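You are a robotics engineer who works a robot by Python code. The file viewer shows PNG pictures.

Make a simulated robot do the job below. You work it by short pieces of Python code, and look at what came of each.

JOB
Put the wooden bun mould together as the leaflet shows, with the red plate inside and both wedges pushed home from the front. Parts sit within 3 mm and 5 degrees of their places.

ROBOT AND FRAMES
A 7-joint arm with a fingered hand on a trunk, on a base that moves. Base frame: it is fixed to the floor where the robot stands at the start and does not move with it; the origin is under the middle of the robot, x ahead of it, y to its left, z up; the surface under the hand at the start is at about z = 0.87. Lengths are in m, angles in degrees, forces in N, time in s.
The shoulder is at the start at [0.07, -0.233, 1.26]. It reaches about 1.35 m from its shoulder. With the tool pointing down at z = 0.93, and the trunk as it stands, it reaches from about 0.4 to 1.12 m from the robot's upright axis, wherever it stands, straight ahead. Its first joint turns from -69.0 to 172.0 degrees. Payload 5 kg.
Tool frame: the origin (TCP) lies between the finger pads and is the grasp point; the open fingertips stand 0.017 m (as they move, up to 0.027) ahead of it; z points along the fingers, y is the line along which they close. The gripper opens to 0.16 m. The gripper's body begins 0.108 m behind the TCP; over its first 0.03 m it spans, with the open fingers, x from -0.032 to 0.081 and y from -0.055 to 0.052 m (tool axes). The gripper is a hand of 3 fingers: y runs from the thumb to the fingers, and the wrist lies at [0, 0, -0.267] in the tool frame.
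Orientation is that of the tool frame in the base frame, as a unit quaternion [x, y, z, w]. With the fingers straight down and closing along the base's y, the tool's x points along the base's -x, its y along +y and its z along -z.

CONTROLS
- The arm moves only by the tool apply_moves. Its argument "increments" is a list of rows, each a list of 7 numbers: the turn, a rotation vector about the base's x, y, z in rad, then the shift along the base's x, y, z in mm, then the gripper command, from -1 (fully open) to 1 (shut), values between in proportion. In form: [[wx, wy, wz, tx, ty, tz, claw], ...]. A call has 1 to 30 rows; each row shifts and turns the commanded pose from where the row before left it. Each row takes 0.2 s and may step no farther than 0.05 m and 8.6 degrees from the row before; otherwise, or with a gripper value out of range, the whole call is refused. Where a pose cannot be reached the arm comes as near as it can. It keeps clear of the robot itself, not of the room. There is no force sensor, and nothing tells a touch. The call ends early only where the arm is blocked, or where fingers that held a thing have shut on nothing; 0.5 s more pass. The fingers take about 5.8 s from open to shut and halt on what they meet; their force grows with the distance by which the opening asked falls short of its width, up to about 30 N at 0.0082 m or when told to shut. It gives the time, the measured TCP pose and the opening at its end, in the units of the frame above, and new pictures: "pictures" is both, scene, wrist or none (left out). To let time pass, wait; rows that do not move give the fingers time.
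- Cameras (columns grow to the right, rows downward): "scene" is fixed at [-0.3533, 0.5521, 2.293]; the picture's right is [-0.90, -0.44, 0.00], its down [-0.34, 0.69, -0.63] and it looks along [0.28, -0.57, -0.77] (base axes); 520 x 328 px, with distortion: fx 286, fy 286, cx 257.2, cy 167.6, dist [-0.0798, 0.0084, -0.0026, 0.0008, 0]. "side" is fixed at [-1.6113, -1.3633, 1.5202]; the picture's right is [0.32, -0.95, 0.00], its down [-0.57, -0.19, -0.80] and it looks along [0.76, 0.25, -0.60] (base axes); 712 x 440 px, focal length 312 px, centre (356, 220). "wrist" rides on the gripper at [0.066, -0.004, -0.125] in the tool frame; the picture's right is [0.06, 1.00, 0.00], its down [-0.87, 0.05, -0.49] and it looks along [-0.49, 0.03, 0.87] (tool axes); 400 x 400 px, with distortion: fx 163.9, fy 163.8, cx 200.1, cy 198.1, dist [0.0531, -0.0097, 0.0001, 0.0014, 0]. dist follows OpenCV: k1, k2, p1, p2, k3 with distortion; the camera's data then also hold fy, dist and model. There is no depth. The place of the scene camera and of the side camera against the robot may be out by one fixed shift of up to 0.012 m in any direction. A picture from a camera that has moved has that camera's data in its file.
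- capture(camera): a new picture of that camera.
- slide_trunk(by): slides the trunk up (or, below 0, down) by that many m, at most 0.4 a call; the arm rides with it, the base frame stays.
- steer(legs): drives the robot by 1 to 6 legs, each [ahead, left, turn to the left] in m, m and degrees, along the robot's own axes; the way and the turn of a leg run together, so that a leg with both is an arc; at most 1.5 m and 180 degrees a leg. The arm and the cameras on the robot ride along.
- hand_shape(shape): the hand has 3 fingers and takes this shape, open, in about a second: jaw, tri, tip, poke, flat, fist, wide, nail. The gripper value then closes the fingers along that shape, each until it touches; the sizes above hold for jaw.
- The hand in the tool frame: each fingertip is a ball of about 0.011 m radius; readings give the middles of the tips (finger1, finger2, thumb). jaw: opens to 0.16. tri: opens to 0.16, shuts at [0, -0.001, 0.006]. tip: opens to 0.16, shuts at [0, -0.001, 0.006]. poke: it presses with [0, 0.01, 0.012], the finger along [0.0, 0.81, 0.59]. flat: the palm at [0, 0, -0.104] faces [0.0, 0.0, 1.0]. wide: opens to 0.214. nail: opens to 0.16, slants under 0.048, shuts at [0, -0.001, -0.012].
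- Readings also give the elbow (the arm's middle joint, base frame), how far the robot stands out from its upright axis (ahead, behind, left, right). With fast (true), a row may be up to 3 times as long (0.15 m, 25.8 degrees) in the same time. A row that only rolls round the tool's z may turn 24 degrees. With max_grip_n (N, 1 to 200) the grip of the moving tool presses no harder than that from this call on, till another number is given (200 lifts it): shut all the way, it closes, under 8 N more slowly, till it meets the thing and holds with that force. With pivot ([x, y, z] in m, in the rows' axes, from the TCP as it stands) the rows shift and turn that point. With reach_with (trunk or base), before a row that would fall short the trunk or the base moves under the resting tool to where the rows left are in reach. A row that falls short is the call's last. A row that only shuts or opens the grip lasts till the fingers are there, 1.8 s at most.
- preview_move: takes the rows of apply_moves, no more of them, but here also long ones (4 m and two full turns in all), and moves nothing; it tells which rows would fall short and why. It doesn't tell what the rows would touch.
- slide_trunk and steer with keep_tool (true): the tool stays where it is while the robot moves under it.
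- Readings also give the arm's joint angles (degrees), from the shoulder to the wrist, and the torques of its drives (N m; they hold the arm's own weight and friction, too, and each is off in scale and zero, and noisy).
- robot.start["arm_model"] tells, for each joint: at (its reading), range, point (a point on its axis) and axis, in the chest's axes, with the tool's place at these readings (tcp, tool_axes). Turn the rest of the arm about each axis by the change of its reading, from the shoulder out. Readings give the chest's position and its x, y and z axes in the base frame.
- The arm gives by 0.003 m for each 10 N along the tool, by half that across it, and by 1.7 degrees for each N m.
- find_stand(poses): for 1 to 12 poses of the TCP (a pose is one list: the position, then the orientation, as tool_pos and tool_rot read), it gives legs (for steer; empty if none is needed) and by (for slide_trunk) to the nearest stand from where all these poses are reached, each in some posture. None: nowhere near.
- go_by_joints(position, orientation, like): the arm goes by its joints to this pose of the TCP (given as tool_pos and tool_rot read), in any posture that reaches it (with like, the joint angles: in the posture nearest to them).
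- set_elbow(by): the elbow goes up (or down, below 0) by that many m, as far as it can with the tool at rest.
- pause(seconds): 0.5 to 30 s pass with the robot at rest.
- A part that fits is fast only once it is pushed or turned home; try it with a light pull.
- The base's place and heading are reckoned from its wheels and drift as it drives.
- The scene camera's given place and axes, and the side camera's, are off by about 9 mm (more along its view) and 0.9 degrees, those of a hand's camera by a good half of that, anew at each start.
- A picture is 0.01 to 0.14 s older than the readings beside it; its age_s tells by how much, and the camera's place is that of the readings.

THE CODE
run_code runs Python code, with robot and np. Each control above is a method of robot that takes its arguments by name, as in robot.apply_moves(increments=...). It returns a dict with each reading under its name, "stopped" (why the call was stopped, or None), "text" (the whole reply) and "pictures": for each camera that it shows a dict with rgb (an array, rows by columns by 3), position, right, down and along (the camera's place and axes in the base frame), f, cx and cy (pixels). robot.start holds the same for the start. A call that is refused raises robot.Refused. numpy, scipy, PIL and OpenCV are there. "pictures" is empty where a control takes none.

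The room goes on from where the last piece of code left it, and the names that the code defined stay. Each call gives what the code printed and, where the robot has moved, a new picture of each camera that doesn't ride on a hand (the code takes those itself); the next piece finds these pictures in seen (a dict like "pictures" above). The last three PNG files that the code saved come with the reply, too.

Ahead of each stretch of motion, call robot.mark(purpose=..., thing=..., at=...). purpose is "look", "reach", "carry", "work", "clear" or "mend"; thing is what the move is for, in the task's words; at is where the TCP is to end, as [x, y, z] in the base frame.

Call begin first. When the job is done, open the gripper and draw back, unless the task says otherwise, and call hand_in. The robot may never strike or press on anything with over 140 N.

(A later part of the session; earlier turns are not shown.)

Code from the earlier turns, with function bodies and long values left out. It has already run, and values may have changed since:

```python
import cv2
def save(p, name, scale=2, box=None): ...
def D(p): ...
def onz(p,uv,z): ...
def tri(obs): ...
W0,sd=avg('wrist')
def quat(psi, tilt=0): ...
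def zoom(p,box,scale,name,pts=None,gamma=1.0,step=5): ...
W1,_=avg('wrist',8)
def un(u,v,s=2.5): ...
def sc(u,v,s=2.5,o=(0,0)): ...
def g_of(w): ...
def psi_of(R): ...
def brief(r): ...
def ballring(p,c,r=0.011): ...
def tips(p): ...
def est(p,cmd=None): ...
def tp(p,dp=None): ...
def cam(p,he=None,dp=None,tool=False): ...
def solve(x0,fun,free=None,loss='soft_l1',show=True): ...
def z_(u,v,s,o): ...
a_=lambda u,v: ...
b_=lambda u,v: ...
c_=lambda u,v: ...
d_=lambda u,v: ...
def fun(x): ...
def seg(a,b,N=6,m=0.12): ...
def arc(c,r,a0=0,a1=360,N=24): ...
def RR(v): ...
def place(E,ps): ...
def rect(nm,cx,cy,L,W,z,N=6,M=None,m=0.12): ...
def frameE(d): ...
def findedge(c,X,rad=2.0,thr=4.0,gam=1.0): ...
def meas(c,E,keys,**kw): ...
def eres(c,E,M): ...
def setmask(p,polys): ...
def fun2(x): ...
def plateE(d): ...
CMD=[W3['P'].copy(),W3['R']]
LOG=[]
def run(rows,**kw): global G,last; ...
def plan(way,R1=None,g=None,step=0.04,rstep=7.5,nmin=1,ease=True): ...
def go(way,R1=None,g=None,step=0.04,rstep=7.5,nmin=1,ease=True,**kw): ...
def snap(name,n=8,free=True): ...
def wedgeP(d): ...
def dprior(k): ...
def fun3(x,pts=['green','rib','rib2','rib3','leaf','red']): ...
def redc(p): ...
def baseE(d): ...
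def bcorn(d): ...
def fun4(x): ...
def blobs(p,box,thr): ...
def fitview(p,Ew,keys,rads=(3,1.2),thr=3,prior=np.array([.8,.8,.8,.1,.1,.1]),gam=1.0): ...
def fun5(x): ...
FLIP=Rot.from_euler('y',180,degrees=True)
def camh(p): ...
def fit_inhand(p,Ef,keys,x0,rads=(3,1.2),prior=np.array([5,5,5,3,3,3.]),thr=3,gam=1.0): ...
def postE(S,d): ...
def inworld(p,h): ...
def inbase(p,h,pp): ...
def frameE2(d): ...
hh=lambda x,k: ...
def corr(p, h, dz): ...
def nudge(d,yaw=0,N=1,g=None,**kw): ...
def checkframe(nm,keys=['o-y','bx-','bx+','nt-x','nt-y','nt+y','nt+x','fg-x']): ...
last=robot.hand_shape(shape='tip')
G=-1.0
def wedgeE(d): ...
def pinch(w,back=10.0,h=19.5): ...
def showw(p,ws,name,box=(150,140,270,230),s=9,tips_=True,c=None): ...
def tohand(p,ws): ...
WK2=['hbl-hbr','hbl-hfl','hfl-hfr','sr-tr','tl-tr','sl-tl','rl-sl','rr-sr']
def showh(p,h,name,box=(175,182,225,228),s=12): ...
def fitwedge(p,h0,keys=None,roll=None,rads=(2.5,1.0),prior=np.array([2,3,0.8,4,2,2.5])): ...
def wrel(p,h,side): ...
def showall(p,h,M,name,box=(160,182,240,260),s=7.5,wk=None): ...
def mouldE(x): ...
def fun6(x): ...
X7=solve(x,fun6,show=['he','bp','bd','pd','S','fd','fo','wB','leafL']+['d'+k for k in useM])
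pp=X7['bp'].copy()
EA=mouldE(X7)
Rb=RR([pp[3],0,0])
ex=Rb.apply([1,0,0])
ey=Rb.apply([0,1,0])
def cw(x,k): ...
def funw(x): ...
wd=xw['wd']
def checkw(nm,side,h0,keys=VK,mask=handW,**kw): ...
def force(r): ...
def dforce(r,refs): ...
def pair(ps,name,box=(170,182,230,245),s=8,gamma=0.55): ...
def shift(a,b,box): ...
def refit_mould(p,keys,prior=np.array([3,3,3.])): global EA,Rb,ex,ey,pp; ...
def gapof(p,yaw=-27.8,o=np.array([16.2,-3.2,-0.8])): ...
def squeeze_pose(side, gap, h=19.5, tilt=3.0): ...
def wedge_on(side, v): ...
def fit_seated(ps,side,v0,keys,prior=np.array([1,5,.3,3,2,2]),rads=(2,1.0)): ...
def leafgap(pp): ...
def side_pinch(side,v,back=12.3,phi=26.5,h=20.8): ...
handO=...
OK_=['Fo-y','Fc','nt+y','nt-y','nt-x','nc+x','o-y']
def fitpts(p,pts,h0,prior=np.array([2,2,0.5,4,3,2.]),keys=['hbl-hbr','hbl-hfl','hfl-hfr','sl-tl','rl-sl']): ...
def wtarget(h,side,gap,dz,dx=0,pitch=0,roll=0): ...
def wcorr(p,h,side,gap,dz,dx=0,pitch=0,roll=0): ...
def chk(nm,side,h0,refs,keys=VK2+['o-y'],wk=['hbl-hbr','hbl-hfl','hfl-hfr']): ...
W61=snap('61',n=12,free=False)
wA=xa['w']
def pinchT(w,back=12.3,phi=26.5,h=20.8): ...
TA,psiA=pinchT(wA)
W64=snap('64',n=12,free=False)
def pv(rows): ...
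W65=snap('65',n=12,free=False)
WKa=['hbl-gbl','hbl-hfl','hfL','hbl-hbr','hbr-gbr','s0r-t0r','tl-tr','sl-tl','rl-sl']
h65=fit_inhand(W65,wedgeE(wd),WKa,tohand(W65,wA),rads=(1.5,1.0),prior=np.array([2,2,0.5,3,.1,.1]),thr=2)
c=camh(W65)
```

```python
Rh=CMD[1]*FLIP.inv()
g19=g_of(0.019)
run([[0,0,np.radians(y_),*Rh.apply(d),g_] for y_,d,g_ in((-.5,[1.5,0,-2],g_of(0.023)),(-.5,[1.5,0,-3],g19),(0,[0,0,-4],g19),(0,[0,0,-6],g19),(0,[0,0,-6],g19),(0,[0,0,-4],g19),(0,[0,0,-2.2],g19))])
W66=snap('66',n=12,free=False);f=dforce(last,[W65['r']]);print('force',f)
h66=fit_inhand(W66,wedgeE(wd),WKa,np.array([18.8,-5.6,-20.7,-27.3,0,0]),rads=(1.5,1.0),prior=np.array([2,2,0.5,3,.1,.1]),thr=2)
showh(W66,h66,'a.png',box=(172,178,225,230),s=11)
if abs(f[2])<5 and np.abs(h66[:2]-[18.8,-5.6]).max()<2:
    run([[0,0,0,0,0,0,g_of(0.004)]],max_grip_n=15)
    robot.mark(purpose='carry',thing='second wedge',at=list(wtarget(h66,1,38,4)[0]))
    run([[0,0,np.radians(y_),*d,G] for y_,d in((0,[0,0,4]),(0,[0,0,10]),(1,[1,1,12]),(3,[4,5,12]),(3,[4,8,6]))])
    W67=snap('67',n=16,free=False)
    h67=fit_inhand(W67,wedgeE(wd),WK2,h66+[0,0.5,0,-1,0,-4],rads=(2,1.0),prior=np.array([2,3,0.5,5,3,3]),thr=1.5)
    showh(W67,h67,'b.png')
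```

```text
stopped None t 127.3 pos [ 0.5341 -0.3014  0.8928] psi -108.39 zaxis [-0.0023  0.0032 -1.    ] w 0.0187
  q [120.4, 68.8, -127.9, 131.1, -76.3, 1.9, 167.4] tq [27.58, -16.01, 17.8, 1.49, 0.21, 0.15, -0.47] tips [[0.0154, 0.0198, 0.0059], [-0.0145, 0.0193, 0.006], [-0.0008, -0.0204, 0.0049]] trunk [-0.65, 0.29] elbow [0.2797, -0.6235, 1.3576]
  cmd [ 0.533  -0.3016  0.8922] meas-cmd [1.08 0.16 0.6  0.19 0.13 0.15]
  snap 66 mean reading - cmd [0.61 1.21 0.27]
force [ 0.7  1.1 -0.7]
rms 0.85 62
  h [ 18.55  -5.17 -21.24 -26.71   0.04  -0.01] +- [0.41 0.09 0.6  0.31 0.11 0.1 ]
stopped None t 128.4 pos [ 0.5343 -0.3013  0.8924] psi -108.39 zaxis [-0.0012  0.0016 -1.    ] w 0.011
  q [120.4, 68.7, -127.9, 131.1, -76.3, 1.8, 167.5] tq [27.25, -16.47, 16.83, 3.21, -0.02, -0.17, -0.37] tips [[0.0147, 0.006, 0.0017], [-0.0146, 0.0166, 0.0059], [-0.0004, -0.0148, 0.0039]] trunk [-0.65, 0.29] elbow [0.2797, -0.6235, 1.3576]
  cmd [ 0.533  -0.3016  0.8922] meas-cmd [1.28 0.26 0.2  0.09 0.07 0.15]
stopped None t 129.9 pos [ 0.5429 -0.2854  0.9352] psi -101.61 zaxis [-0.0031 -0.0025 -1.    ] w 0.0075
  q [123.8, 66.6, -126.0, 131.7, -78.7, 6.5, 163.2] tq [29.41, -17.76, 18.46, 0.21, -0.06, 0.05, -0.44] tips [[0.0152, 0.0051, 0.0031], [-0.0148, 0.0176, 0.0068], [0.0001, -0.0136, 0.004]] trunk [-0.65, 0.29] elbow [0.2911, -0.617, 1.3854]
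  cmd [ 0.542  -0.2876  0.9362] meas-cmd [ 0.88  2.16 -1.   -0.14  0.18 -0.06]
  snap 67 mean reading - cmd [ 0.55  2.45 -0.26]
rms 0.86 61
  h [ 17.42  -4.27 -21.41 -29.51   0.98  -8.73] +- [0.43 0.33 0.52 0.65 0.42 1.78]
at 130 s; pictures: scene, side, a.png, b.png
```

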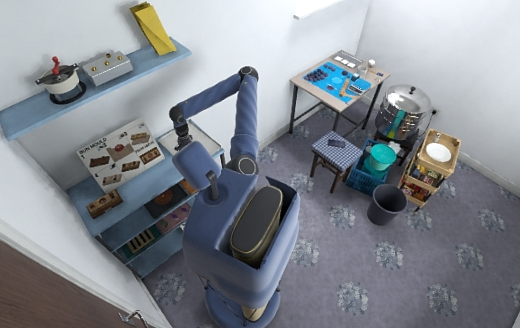

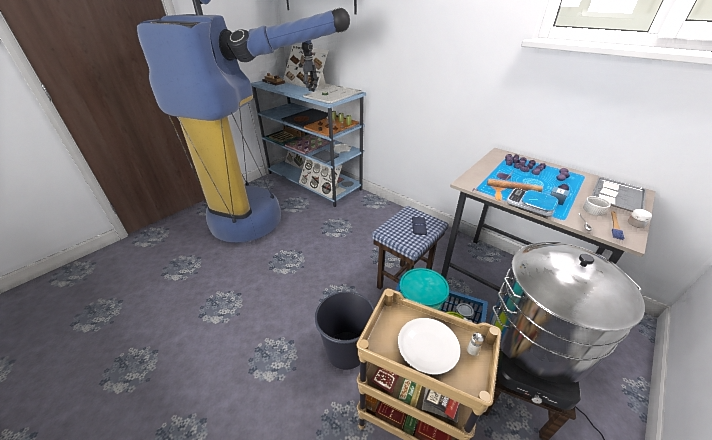

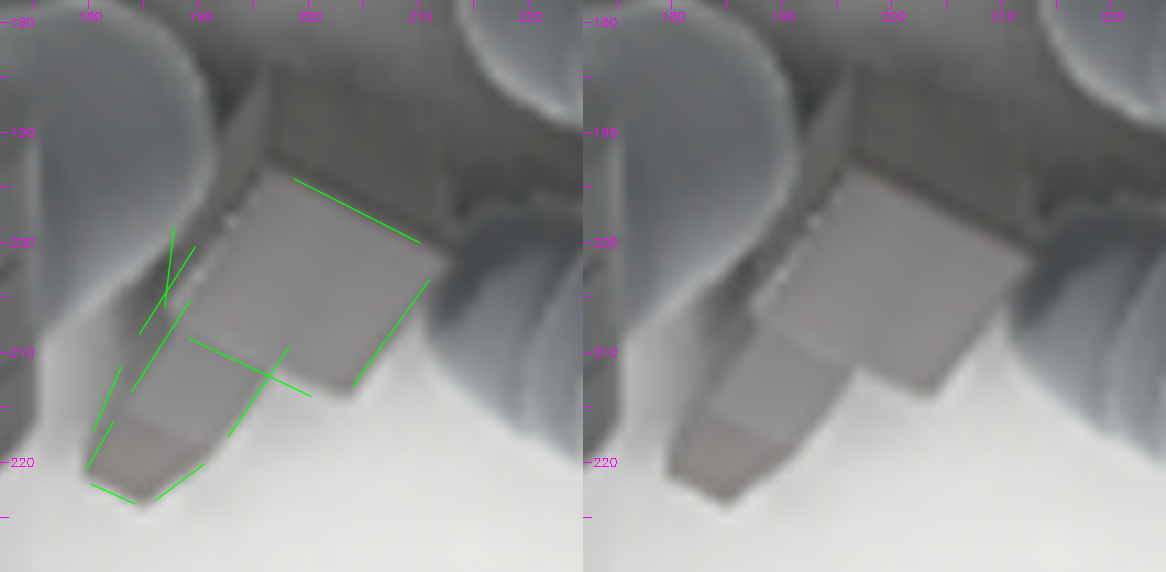

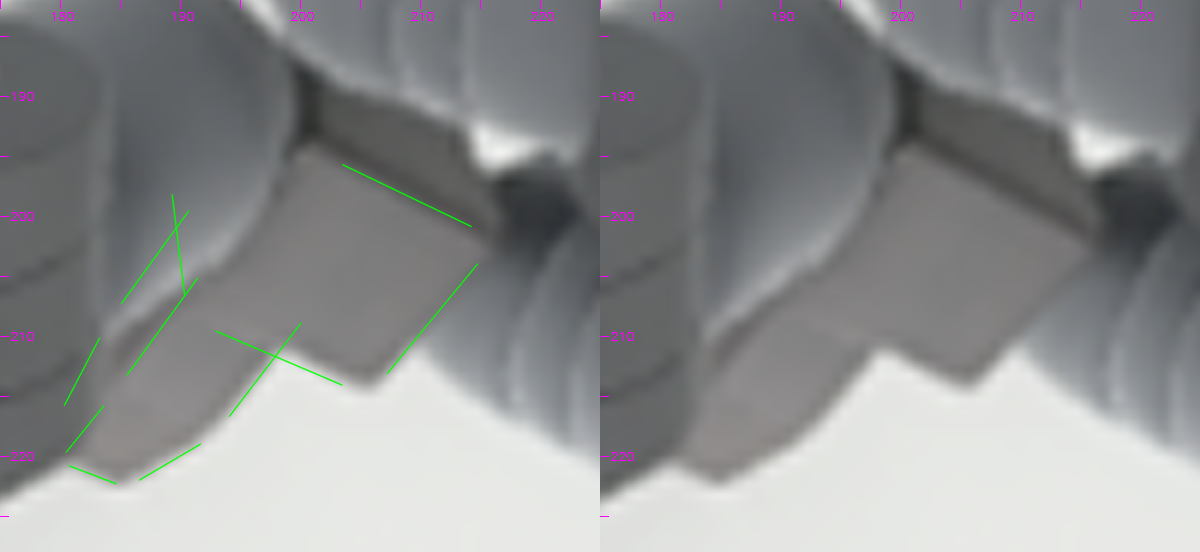

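```python
hA=h67.copy();hA[5]=-6;hA[1]-=0.5
Pn,Rn=wtarget(hA,1,42,5);print(Pn,psi_of(Rn))
print(pv(plan([[0.58,-0.15,0.965],[0.69,0.12,0.97],Pn+ey*0.016-ex*0.025+[0,0,0.018],Pn],Rn,step=0.036)+[[0,0,0,*(-ey*44-[0,0,5]),G]]))
robot.mark(purpose='carry',thing='second wedge',at=list(Pn))
go([[0.58,-0.15,0.965],[0.69,0.12,0.97],Pn+ey*0.016-ex*0.025+[0,0,0.018],Pn],Rn,step=0.036)
W68=snap('68',n=16,free=False);c=cam(W68)
save(np.rot90(W68['rgb'],2),'c.png',2.5)
zoom(c,(90,140,260,260),7,'a.png',gamma=0.6,pts=[v for k,v in EA.items() if k[:2] in('o+','o-','Fo','Fc','nt','ft')])
showh(W68,h67,'b.png')
```

```text
[0.78875099 0.27873545 0.94034796] 6.0039980429889335
every row is in reach
fingertips at the last pose, as now bent (base frame): [[0.814, 0.266, 0.932], [0.843, 0.282, 0.931], [0.831, 0.249, 0.93]]
stopped None t 134.1 pos [0.7893 0.2795 0.9411] psi 6.04 zaxis [ 0.0572  0.0891 -0.9944] w 0.0073
  q [112.3, 4.2, -117.8, 90.2, -58.3, 18.9, 81.3] tq [55.3, 7.29, 17.31, -4.38, 0.25, -0.12, -0.35] tips [[0.0152, 0.0051, 0.0031], [-0.0154, 0.0175, 0.007], [0.0004, -0.0148, 0.0038]] trunk [-0.65, 0.29] elbow [0.5996, -0.1221, 1.4599]
  cmd [0.7888 0.2787 0.9403] meas-cmd [ 0.55  0.76  0.75 -0.01 -0.02  0.04]
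  snap 68 mean reading - cmd [0.1  0.89 0.59]
at 134 s; pictures: scene, side, c.png, a.png, b.png
```

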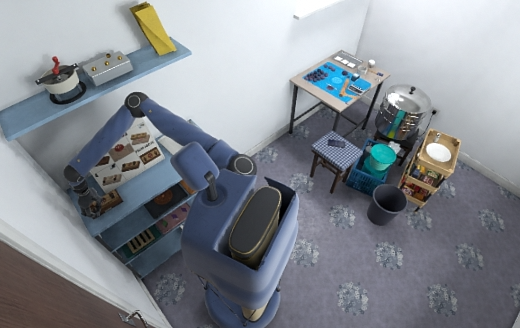

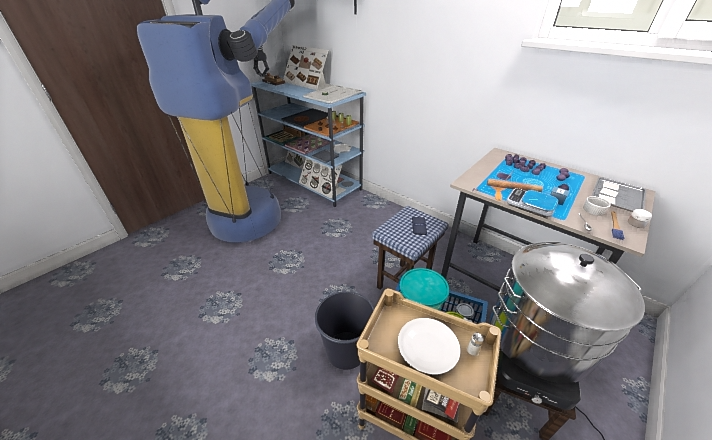

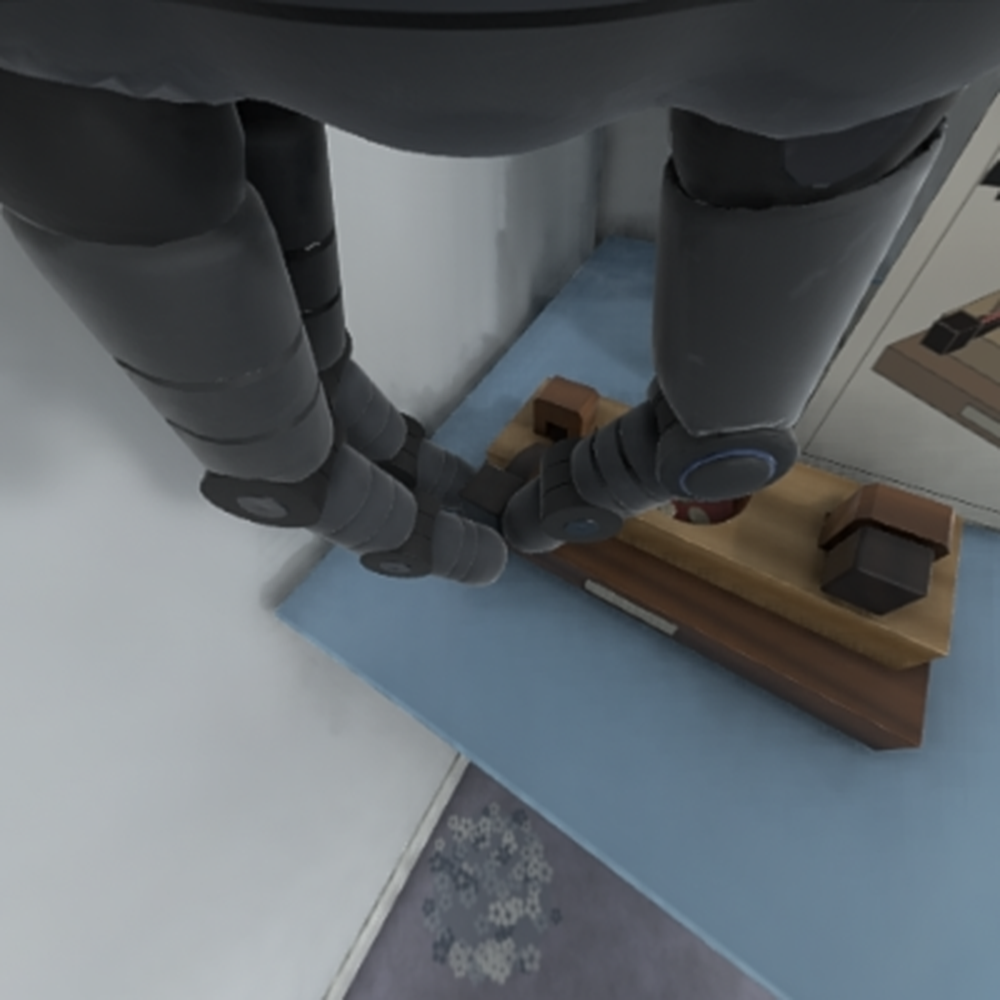

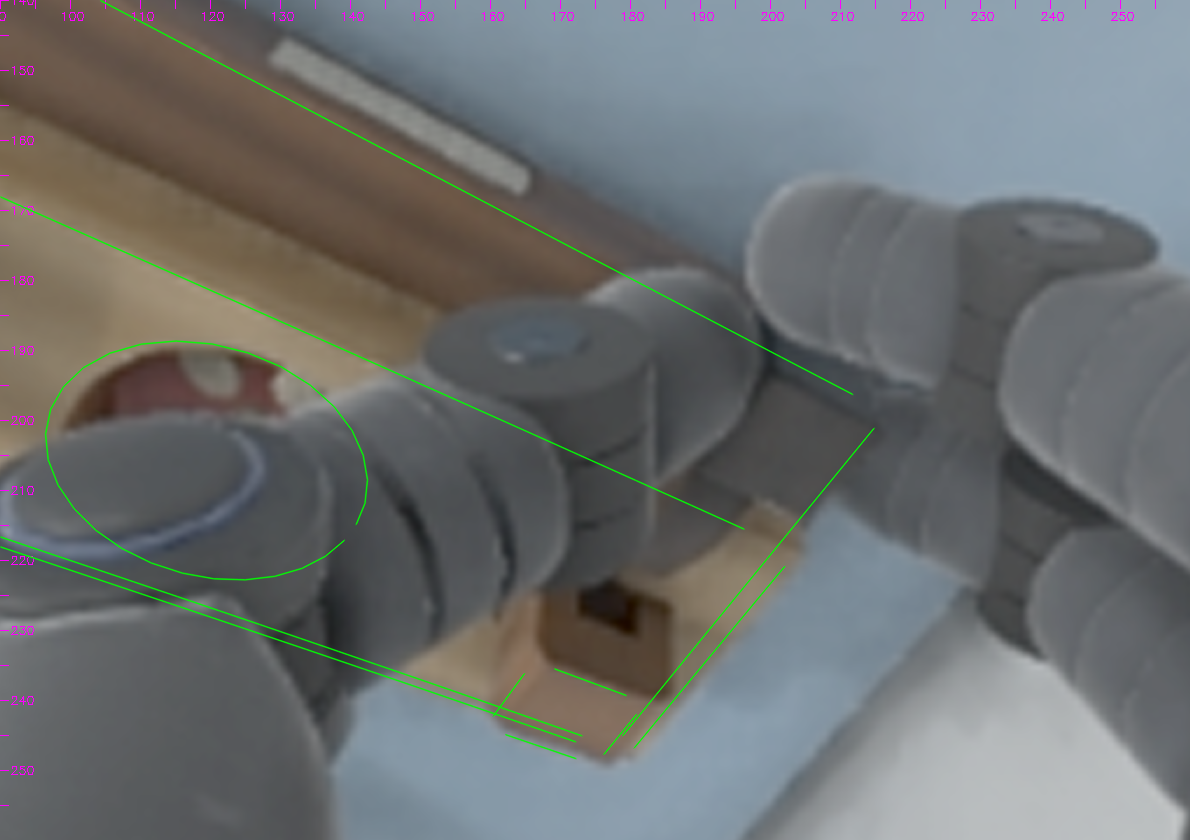

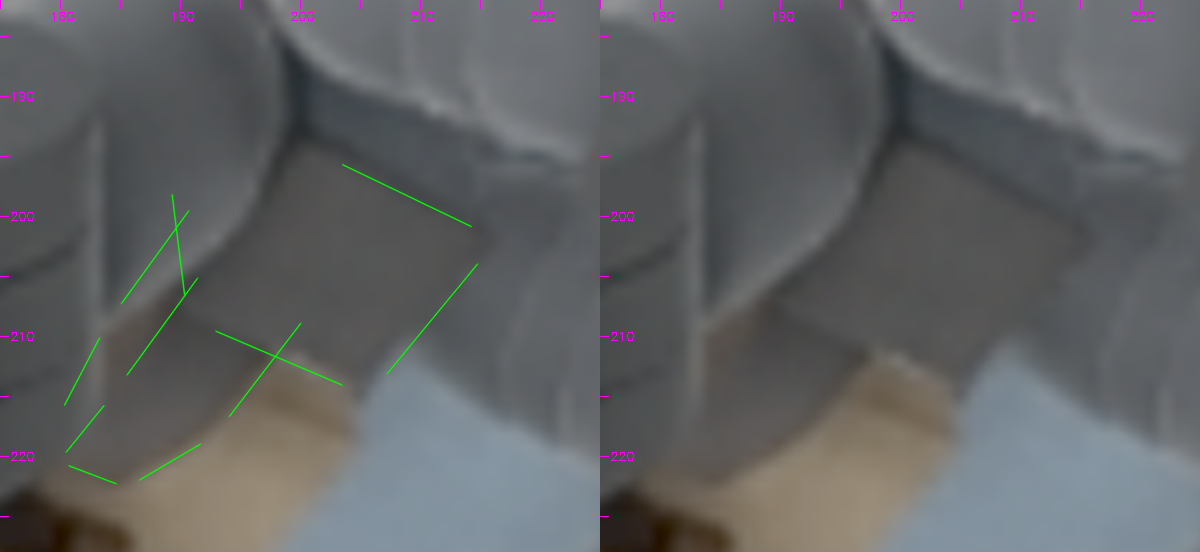

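```python
handL=[[(60,205),(90,203),(102,197),(130,196),(149,189),(152,182),(172,178),(194,175),(196,163),(330,163),(330,330),(262,330),(259,272),(247,246),(224,226),(208,214),(200,215),(192,222),(183,224),(168,226),(145,238),(140,260),(60,260)]]
setmask(W68,handL)
LK=['Fo+y','Fo-y','Fo+x','Fo-x','Fc','ft+y','ft-y','ft-x','fv+1+1','fv-1+1','nt-y','o-x','o+y']
pp[:2]+=[-0.5,1.8]
M=refit_mould(W68,LK,prior=np.array([2,2,.4]))
print({k:eres(cam(W68),EA,{k:m}).mean().round(2) for k,m in M.items()})
p66=dict(hbr=(196.3,193.0),hbl=(213.0,201.8),hfl=(203.6,214.6),tl=(185.2,224.3),tr=(179.4,221.1),sl=(191.7,219.4))
p67=dict(hbr=(200.4,193.7),hbl=(216.25,202.25),hfl=(205.8,214.8),tl=(185.0,222.7),tr=(180.0,220.1),sl=(192.7,218.25))
a=fitpts(W66,p66,np.array([18.5,-5.2,-20.8,-26.7,0,0]),prior=np.array([2,2,0.3,4,3,4.]))
b=fitpts(W67,p67,np.array([17.5,-4.5,-20.8,-29,0,-6]),prior=np.array([2,2,0.3,4,3,4.]))
KW=['hbl-hbr','hfl-hfr','sl-tl','rl-sl','tl-tr']
e67=fitwedge(W67,b,keys=KW+['hbl-hfl'],rads=(1.0,),prior=np.array([1,1,0.2,2,2,1.5]))
h68=fitwedge(W68,b+[0,-0.3,0,0,0,1.2],keys=KW+['hbl-hfl'],rads=(1.0,),prior=np.array([1,1,0.2,2,2,1.5]))
wrel(W68,h68,1);print((tp(W68)[0]-CMD[0])*1000)
showall(W68,h68,M,'a.png',box=(150,182,230,260))
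```

```text
rms 0.98 102
  m [830.5  205.12  66.27] +- [0.63 0.6  0.16]
  d [-0.08 -0.04  0.66  0.15 -0.13  0.01] +- [0.59 0.58 0.25 0.12 0.17 0.1 ]
mould moved [ 1.05  0.49 -0.43]
{'Fo+y': np.float64(-0.25), 'Fo-y': np.float64(0.1), 'Fo+x': np.float64(0.13), 'Fo-x': np.float64(-0.51), 'Fc': np.float64(0.45), 'ft+y': np.float64(0.11), 'ft-y': np.float64(0.07), 'ft-x': np.float64(0.28), 'fv+1+1': np.float64(0.02), 'fv-1+1': np.float64(0.08), 'nt-y': np.float64(-0.25), 'o-x': np.float64(0.25), 'o+y': np.float64(0.31)}
rms 0.7 52
  h [ 18.04  -4.91 -20.85 -26.98   0.61  -0.74] +- [0.31 0.35 0.3  0.58 0.52 1.49]
rms 0.67 52
  h [ 16.98  -3.82 -20.83 -29.89   1.62  -6.23] +- [0.28 0.31 0.3  0.55 0.5  1.48]
rms 0.74 47
  h [ 17.19  -3.97 -20.85 -30.54   1.14  -6.98] +- [0.22 0.25 0.2  0.67 0.36 1.34]
rms 0.76 47
  h [ 17.28  -4.11 -20.84 -30.46   0.73  -4.98] +- [0.22 0.24 0.2  0.63 0.4  1.19]
wedge head front (left, gap, up) [-1.39 42.8   6.91] tip [-1.6  14.8   7.02] yaw pitch roll [-0.42 -0.23  1.19]
[0.01114237 0.84308125 1.25363548]
at 134 s; pictures: a.png
```

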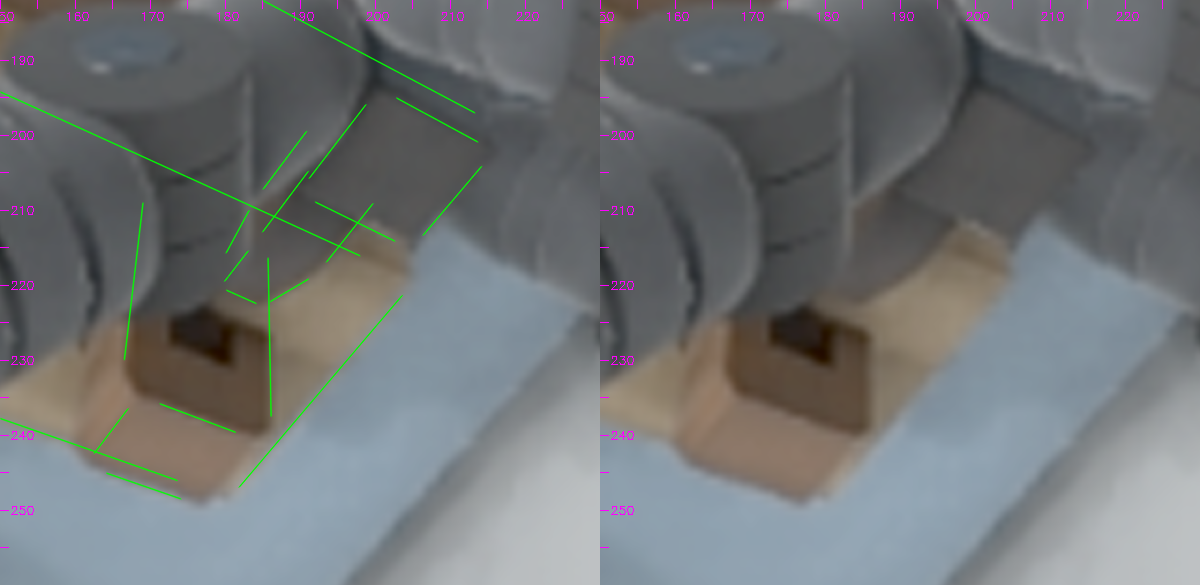

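```python
h0=h68.copy();h0[2]=-19.9;h0[0]-=0.55
h68=fitwedge(W68,h0,keys=KW+['hbl-hfl'],rads=(1.0,),prior=np.array([1,1,0.1,2,2,1.0]))
def refit2(p,keys,prior=np.array([1,1,.3]),zs=0.4):
    global pp,EA,Rb,ex,ey
    x={'m':pp[[0,1,3]].copy(),'d':np.zeros(6),'fo':X7['fo'].copy()};m0=x['m'].copy()
    E_=lambda x:mouldE(dict(X7,fo=x['fo'],bp=np.array([x['m'][0],x['m'][1],pp[2],x['m'][2]])))
    for rad in(2,1.2,1.0):
        M=meas(cam(p,dp=x['d']),E_(x),keys,rad=rad,thr=1.5)
        x=solve(x,lambda x:np.r_[(x['m']-m0)/prior,x['fo']/0.5,x['d']/np.array([.6,.6,zs,.1,.1,.1]),eres(cam(p,dp=x['d']),E_(x),M)/0.5],show=rad==1.0,loss='huber')
    X7['fo']=x['fo'];pp=np.array([x['m'][0],x['m'][1],pp[2],x['m'][2]]);EA=E_(x);p['dp']=x['d'];Rb=RR([pp[3],0,0]);ex=Rb.apply([1,0,0]);ey=Rb.apply([0,1,0]);return M
M=refit2(W68,LK);wrel(W68,h68,1)
Pa,Ra=wcorr(W68,h68,1,32,2.0,0.3,-0.8,-1);Pb,_=wcorr(W68,h68,1,26,1.5,0.3,-0.8,-1);Pc,_=wcorr(W68,h68,1,21,1.1,0.3,-0.8,-1)
print((Pa-CMD[0])*1000,(Ra*CMD[1].inv()).as_rotvec(degrees=True),Pc)
robot.mark(purpose='work',thing='second wedge',at=list(wtarget(h68,1,0,0)[0]))
run(plan([Pa],Ra,nmin=3,ease=False)+[[0,0,0,*((Pb-Pa)*500),G]]*2+[[0,0,0,*((Pc-Pb)*1000*f),G] for f in(.6,.4)])
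W69=snap('69',n=12,free=False);setmask(W69,handL)
M=refit2(W69,[k for k in LK if k!='fv-1+1'],prior=np.array([.5,.5,.15]))
h69=fitwedge(W69,h68,keys=['hbl-hbr','hbl-hfl','hfl-hfr','rl-sl'],rads=(1.3,1.0),prior=np.array([1,1,0.2,2,.4,1]));wrel(W69,h69,1)
showall(W69,h69,M,'a.png',box=(150,182,230,260));print('force',dforce(last,[W68['r']]))
```

```text
rms 0.82 48
  h [ 16.74  -3.99 -19.91 -30.88   0.99  -4.65] +- [0.17 0.21 0.1  0.6  0.38 0.94]
rms 0.71 106
  m [830.39 204.95  66.32] +- [0.54 0.53 0.13]
  d [ 0.04  0.06  0.69  0.05 -0.07 -0.  ] +- [0.52 0.52 0.22 0.08 0.09 0.09]
  fo [ 0.6  -0.29] +- [0.15 0.18]
wedge head front (left, gap, up) [-1.31 43.19  7.83] tip [-1.75 15.19  7.79] yaw pitch roll [-0.88  0.08  1.4 ]
[10.94563253 -2.44681238 -5.80460382] [-2.55204471  0.17788002  0.86958197] [0.80977041 0.27187064 0.93364336]
stopped None t 135.7 pos [0.8086 0.2731 0.9333] psi 6.93 zaxis [ 0.0552  0.0475 -0.9973] w 0.0073
  q [112.2, 2.1, -120.1, 86.4, -59.0, 20.8, 78.5] tq [57.46, 7.66, 17.07, -5.06, 0.24, -0.04, -0.15] tips [[0.0152, 0.0051, 0.0031], [-0.0154, 0.0175, 0.007], [0.0004, -0.0148, 0.0038]] trunk [-0.65, 0.29] elbow [0.5977, -0.1036, 1.4533]
  cmd [0.8098 0.2719 0.9336] meas-cmd [-1.17  1.23 -0.34  0.1  -0.13 -0.09]
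  snap 69 mean reading - cmd [-0.4   0.76 -0.2 ]
rms 0.83 110
  m [830.37 204.53  66.64] +- [0.39 0.5  0.15]
  d [ 0.04  1.    0.95  0.    0.05 -0.06] +- [0.4  0.52 0.2  0.08 0.09 0.1 ]
  fo [ 0.22 -0.21] +- [0.13 0.16]
rms 0.96 33
  h [ 16.57  -3.81 -19.96 -30.86   1.16  -4.41] +- [0.26 0.25 0.21 0.86 0.43 0.95]
wedge head front (left, gap, up) [ 1.43 21.8   0.5 ] tip [ 1.16 -6.2   0.8 ] yaw pitch roll [-0.55 -0.62 -0.71]
force [-0.4  0.   2.3]
at 136 s; pictures: scene, side, a.png
```

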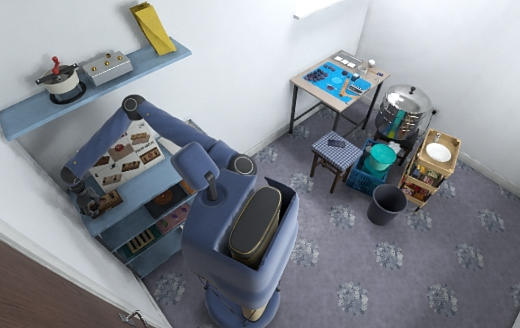

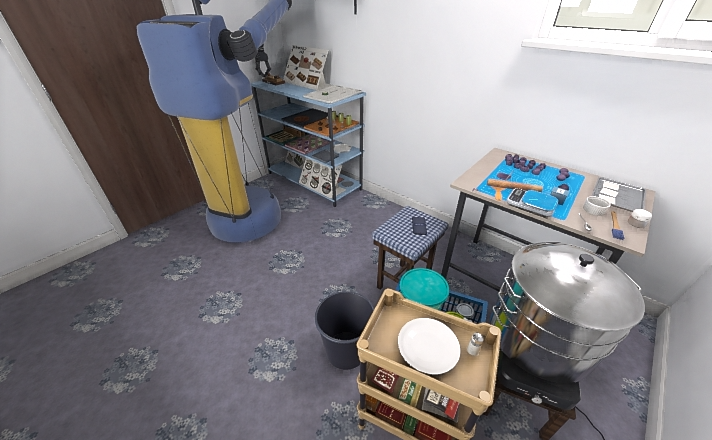

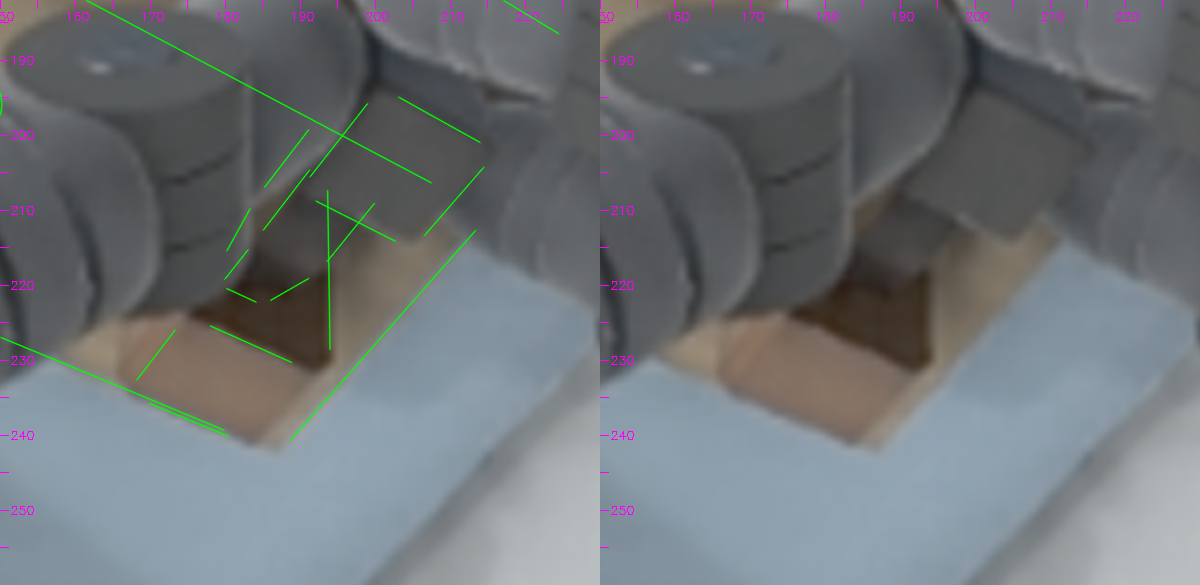

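```python
run([[0,0,0,*Rb.apply(d),G] for d in([-0.95,-1.5,0.7],[0,-3,0],[0,-3,0],[0,-3,0],[0,-2.5,0],[0,-1.5,0])])
handL2=[[(60,205),(90,203),(102,197),(130,196),(149,189),(152,182),(172,178),(194,175),(196,163),(330,163),(330,330),(262,330),(259,272),(247,246),(224,226),(211,217),(204,215),(190,209),(184,212),(184,224),(168,226),(145,238),(140,260),(60,260)]]
W70=snap('70',n=12,free=False);setmask(W70,handL2)
LK2=[k for k in LK if k[:2]!='fv']
M=refit2(W70,LK2,prior=np.array([1,1,.5]))
h70=fitwedge(W70,h69,keys=['hbl-hbr','hbl-hfl','hfl-hfr'],rads=(1.3,1.0),prior=np.array([1,1,0.2,2,.4,1]));wrel(W70,h70,1)
showall(W70,h70,M,'a.png',box=(150,182,230,260));print('force',dforce(last,[W68['r'],W69['r']]))
kw=dict(yaw=-30,o=np.array([18.0,-3.2,-0.8]));_=gapof(W70,**kw)
```

```text
stopped None t 137.1 pos [0.822  0.2675 0.9352] psi 6.82 zaxis [ 0.0513  0.0451 -0.9977] w 0.0074
  q [112.1, 2.2, -120.5, 84.6, -59.2, 21.7, 76.9] tq [54.38, 6.66, 16.66, -6.4, 0.5, -1.05, -0.57] tips [[0.0152, 0.0051, 0.0031], [-0.0154, 0.0175, 0.007], [0.0, -0.0136, 0.0034]] trunk [-0.65, 0.29] elbow [0.5978, -0.1003, 1.4529]
  cmd [0.8227 0.2652 0.9343] meas-cmd [-0.71  2.25  0.86 -0.02  0.1  -0.21]
  snap 70 mean reading - cmd [-0.73  1.99  0.81]
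rms 0.69 108
  m [830.59 204.37  66.96] +- [0.53 0.53 0.13]
  d [-0.08  0.06  0.71 -0.07  0.07 -0.01] +- [0.52 0.52 0.23 0.08 0.09 0.1 ]
  fo [-0.05 -0.39] +- [0.15 0.13]
rms 0.74 27
  h [ 16.27  -4.44 -20.01 -32.08   1.35  -4.32] +- [0.31 0.33 0.21 1.28 0.45 0.96]
wedge head front (left, gap, up) [-0.07  7.75  1.82] tip [ -1.1  -20.23   1.92] yaw pitch roll [-2.1  -0.2  -0.81]
force [ 2.3 -3.1 -3.7]
back edge -17.35 front edge -0.45 post edge 8.45 band 8.90 min 3.8
at 137 s; pictures: scene, side, a.png
```

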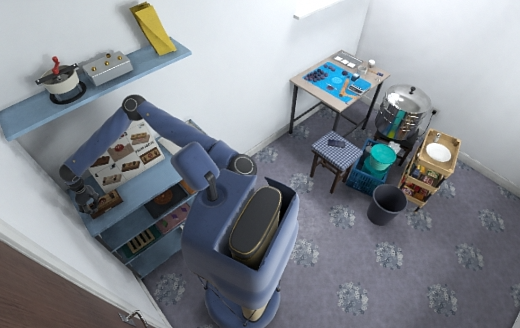

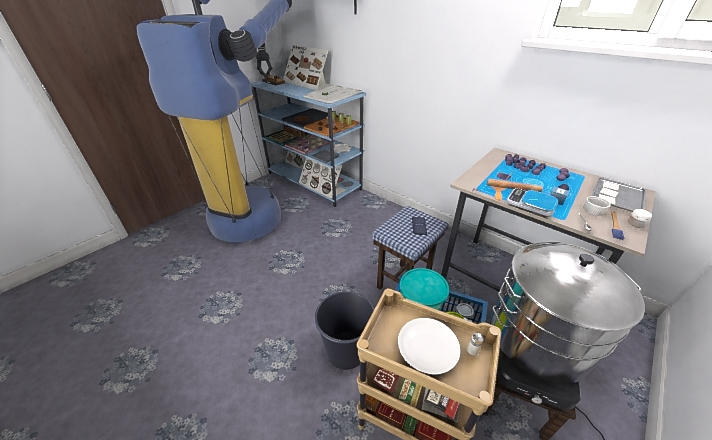

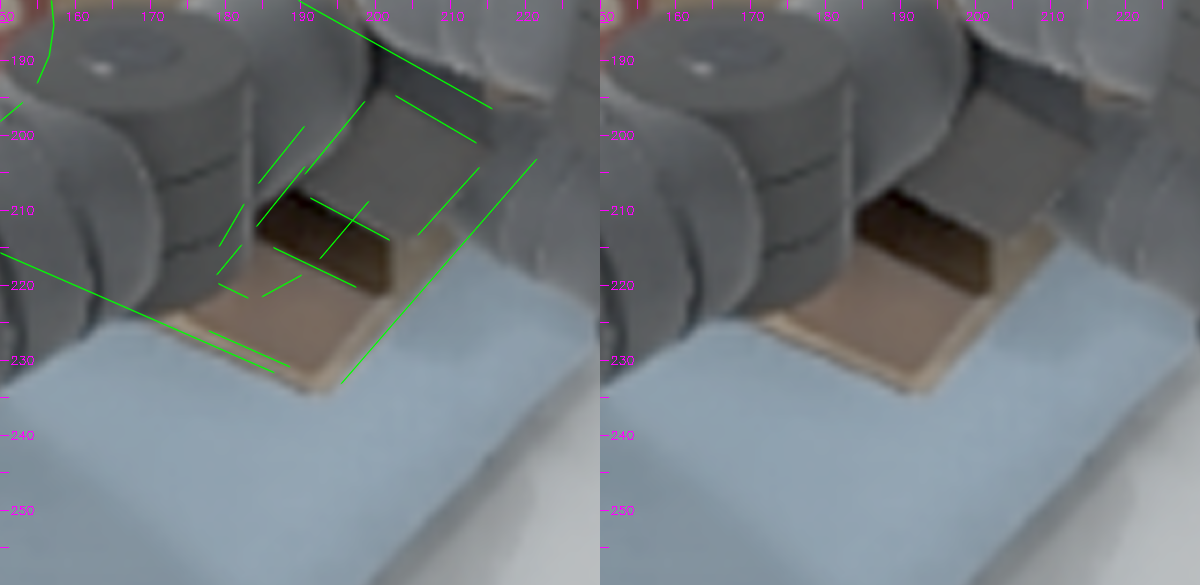

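```python
run([[0,0,np.radians(y_),*Rb.apply(d),G] for y_,d in((0.8,[-0.95,-0.7,0]),(0,[0,-2,0]),(0,[0,-2,0]),(0,[0,-1.3,0]))])
W71=snap('71',n=12,free=False);refs=[W68['r'],W69['r']];print('force',dforce(last,refs))
save(np.vstack([gapof(W70,**kw),gapof(W71,**kw)]),'a.png',1)
```

```text
stopped None t 138.4 pos [0.8275 0.2646 0.935 ] psi 7.75 zaxis [ 0.047   0.0453 -0.9979] w 0.0075
  q [112.0, 2.1, -120.9, 83.7, -59.2, 22.5, 75.1] tq [56.55, 9.0, 16.07, -6.35, -0.08, -0.99, -0.19] tips [[0.0152, 0.0034, 0.0027], [-0.0154, 0.0175, 0.007], [0.0, -0.0136, 0.0034]] trunk [-0.65, 0.29] elbow [0.6002, -0.1005, 1.4499]
  cmd [0.8279 0.262  0.9343] meas-cmd [-0.35  2.57  0.66 -0.06  0.3  -0.09]
  snap 71 mean reading - cmd [-0.44  1.63  1.06]
force [ 0.2 -3.4 -0.9]
back edge -17.35 front edge -0.45 post edge 8.45 band 8.90 min 3.8
back edge -17.60 front edge -0.65 post edge 3.75 band 4.40 min 2.3
at 138 s; pictures: scene, side, a.png
```

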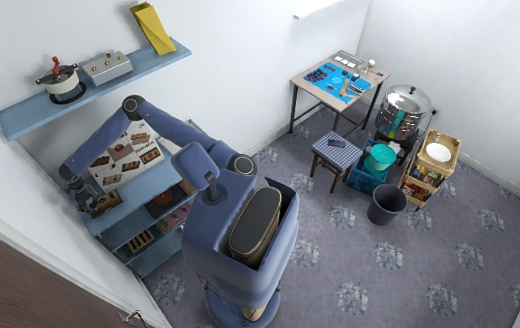

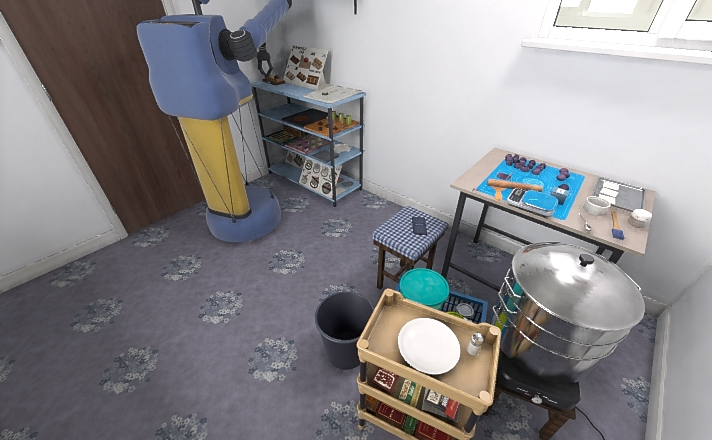

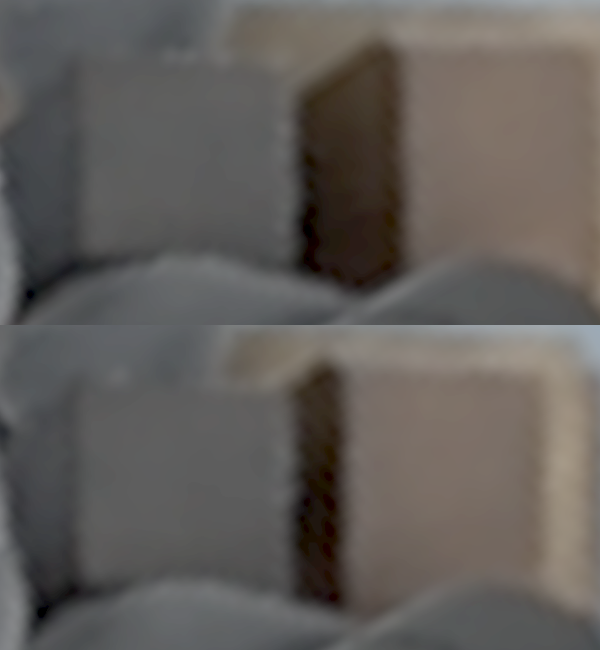

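```python
setmask(W71,handL2);pp0=pp.copy()
M=refit2(W71,LK2+['fc+x'],prior=np.array([1.5,1.5,1]));print(pp-pp0)
h71=fitwedge(W71,h70,keys=['hbl-hbr','hbl-hfl','hfl-hfr'],rads=(1.3,1.0),prior=np.array([1,1,0.2,2,.4,1]));wrel(W71,h71,1)
showall(W71,h71,M,'a.png',box=(165,182,230,240),s=9)
pair([W61,W71],'b.png',box=(170,185,225,240),s=11)
```

```text
rms 0.75 113
  m [831.17 203.09  66.52] +- [0.58 0.58 0.14]
  d [-0.09  0.2   0.51 -0.35  0.04  0.  ] +- [0.56 0.56 0.28 0.15 0.09 0.1 ]
  fo [ 0.01 -0.52] +- [0.15 0.13]
[ 0.57665784 -1.27923574  0.         -0.43527157]
rms 0.43 27
  h [ 15.93  -4.5  -20.05 -32.38   1.5   -4.23] +- [0.3  0.3  0.21 1.16 0.42 0.95]
wedge head front (left, gap, up) [-0.34  3.27  1.73] tip [ -0.85 -24.72   1.69] yaw pitch roll [-1.04  0.07 -1.14]
at 138 s; pictures: a.png, b.png
```

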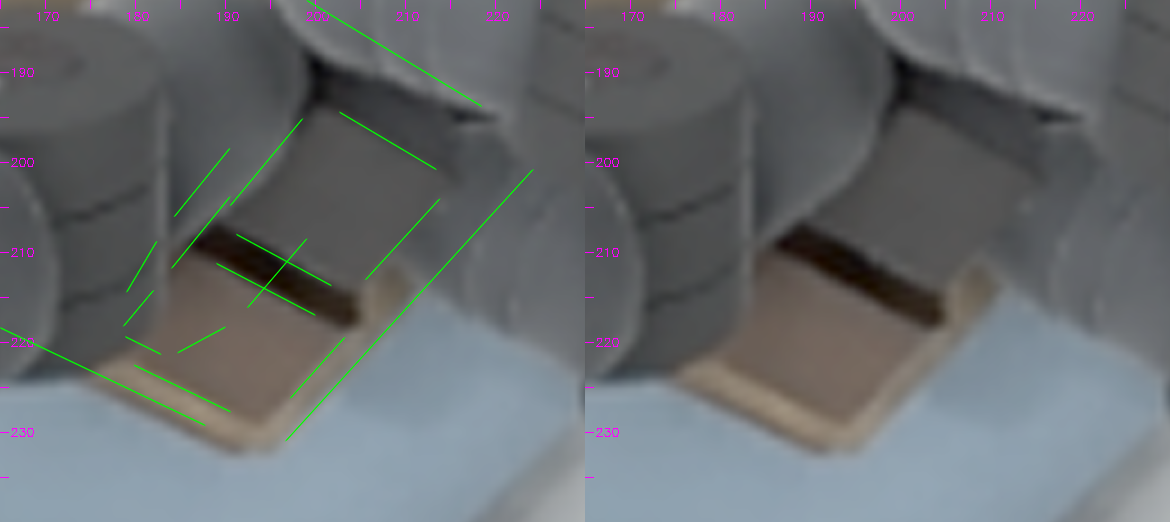

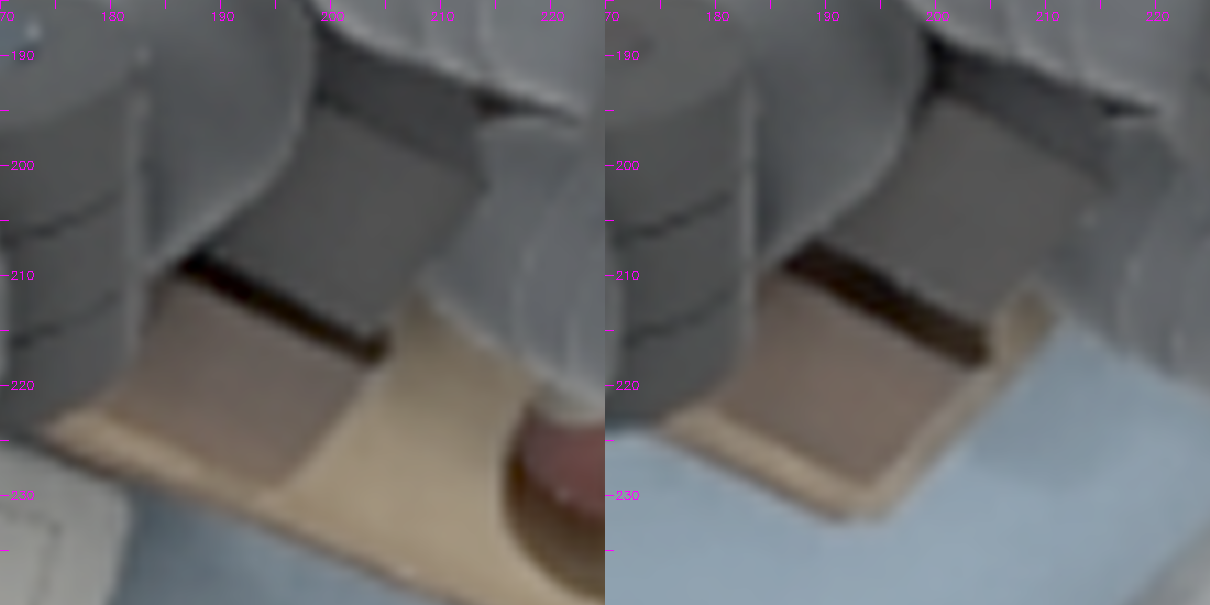

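```python
print(CMD,G,kw)
W72=snap('w72',3,free=False)
print(gapof(W72,**kw))
print(last['text'])
```

```text
[array([0.82785458, 0.2620264 , 0.93434336]), Rotation.from_matrix(array([[-0.98900241, -0.13837757,  0.05220993],
                            [-0.13601121,  0.98961751,  0.04645564],
                            [-0.05809628,  0.03884361, -0.99755501]]))] 0.95 {'yaw': -30, 'o': array([18. , -3.2, -0.8])}
  snap w72 mean reading - cmd [-0.44  1.63  1.06]
back edge -17.60 front edge -0.65 post edge 3.75 band 4.40 min 2.1
[[[ 99 102 103]
  [ 99 102 103]
  [ 99 101 103]
  ...
  [153 169 180]
  [153 169 180]
  [153 169 181]]

 [[ 99 102 103]
  [ 99 102 103]
  [ 99 102 103]
  ...
  [154 169 180]
  [154 169 180]
  [154 169 181]]

 [[ 99 102 103]
  [ 99 102 103]
  [ 99 102 103]
  ...
  [154 169 180]
  [154 169 180]
  [154 169 180]]

 ...

 [[123 125 128]
  [124 126 129]
  [125 127 130]
  ...
  [ 73  78  79]
  [ 73  78  79]
  [ 73  78  80]]

 [[123 126 128]
  [124 127 129]
  [125 127 130]
  ...
  [ 73  77  79]
  [ 73  78  79]
  [ 73  78  79]]

 [[124 126 129]
  [125 127 129]
  [125 127 130]
  ...
  [ 73  77  79]
  [ 71  76  79]
  [ 71  76  79]]]
clock: 138.4
tool_pos: [0.8275, 0.2646, 0.935]
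tool_rot: [-0.068, 0.997, 0.021, 0.025]
width: 0.0075
shape: tip
fingertips: [[0.0152, 0.0034, 0.0027], [-0.0154, 0.0175, 0.007], [0.0, -0.0136, 0.0034]]
joint angles: [112.0, 2.1, -120.9, 83.7, -59.2, 22.5, 75.1]
joint torques: [56.55, 9.0, 16.07, -6.35, -0.08, -0.99, -0.19]
elbow: [0.6002, -0.1005, 1.4499]
joints allow a turn about the tool's z of: [100.0, -260.0]
trunk travel left (down, up): [-0.65, 0.29]
robot x, y, heading: [-0.0024, 0.1237, 0.0]
stands out: [0.869, 0.28, 0.28, 0.321]
chest position: [0.0054, 0.1199, 1.2603]
chest axes: [[1.0, -0.0002, -0.0047], [0.0002, 1.0, 0.0012], [0.0047, -0.0012, 1.0]]
at 138 s; pictures: none, as the robot has not moved
```

```python
from PIL import Image
im=W72['rgb']
im=np.clip(im,0,255).astype(np.uint8)
Image.fromarray(cv2.resize(im,(1000,1000),interpolation=cv2.INTER_CUBIC)).save('a.png')
c=im[120:280,120:280]
Image.fromarray(cv2.resize((255*(c/255.)**0.7).astype(np.uint8),(960,960),interpolation=cv2.INTER_CUBIC)).save('b.png')
print(len(refs), dforce(last,refs))
for l in LOG[-8:]:
    print(l[0].round(4),l[1].round(2),dforce(l[2],refs))
```

```text
2 [ 0.2 -3.4 -0.9]
[ 0.5339 -0.2987  0.9194] [ 0.98  1.2   0.6   0.09  0.07 -0.12] [  2.    1.2 -26.6]
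[ 0.533  -0.3016  0.8922] [1.08 0.16 0.6  0.19 0.13 0.15] [  2.8   2.5 -27.7]
[ 0.533  -0.3016  0.8922] [1.28 0.26 0.2  0.09 0.07 0.15] [  2.2   2.  -29.2]
[ 0.542  -0.2876  0.9362] [ 0.88  2.16 -1.   -0.14  0.18 -0.06] [  1.8   1.7 -24.3]
[0.7888 0.2787 0.9403] [ 0.55  0.76  0.75 -0.01 -0.02  0.04] [ 0.2  0.  -1.1]
[0.8098 0.2719 0.9336] [-1.17  1.23 -0.34  0.1  -0.13 -0.09] [-0.2  0.   1.1]
[0.8227 0.2652 0.9343] [-0.71  2.25  0.86 -0.02  0.1  -0.21] [ 2.3 -3.  -3.7]
[0.8279 0.262  0.9343] [-0.35  2.57  0.66 -0.06  0.3  -0.09] [ 0.2 -3.4 -0.9]
at 138 s; pictures: a.png, b.png
```

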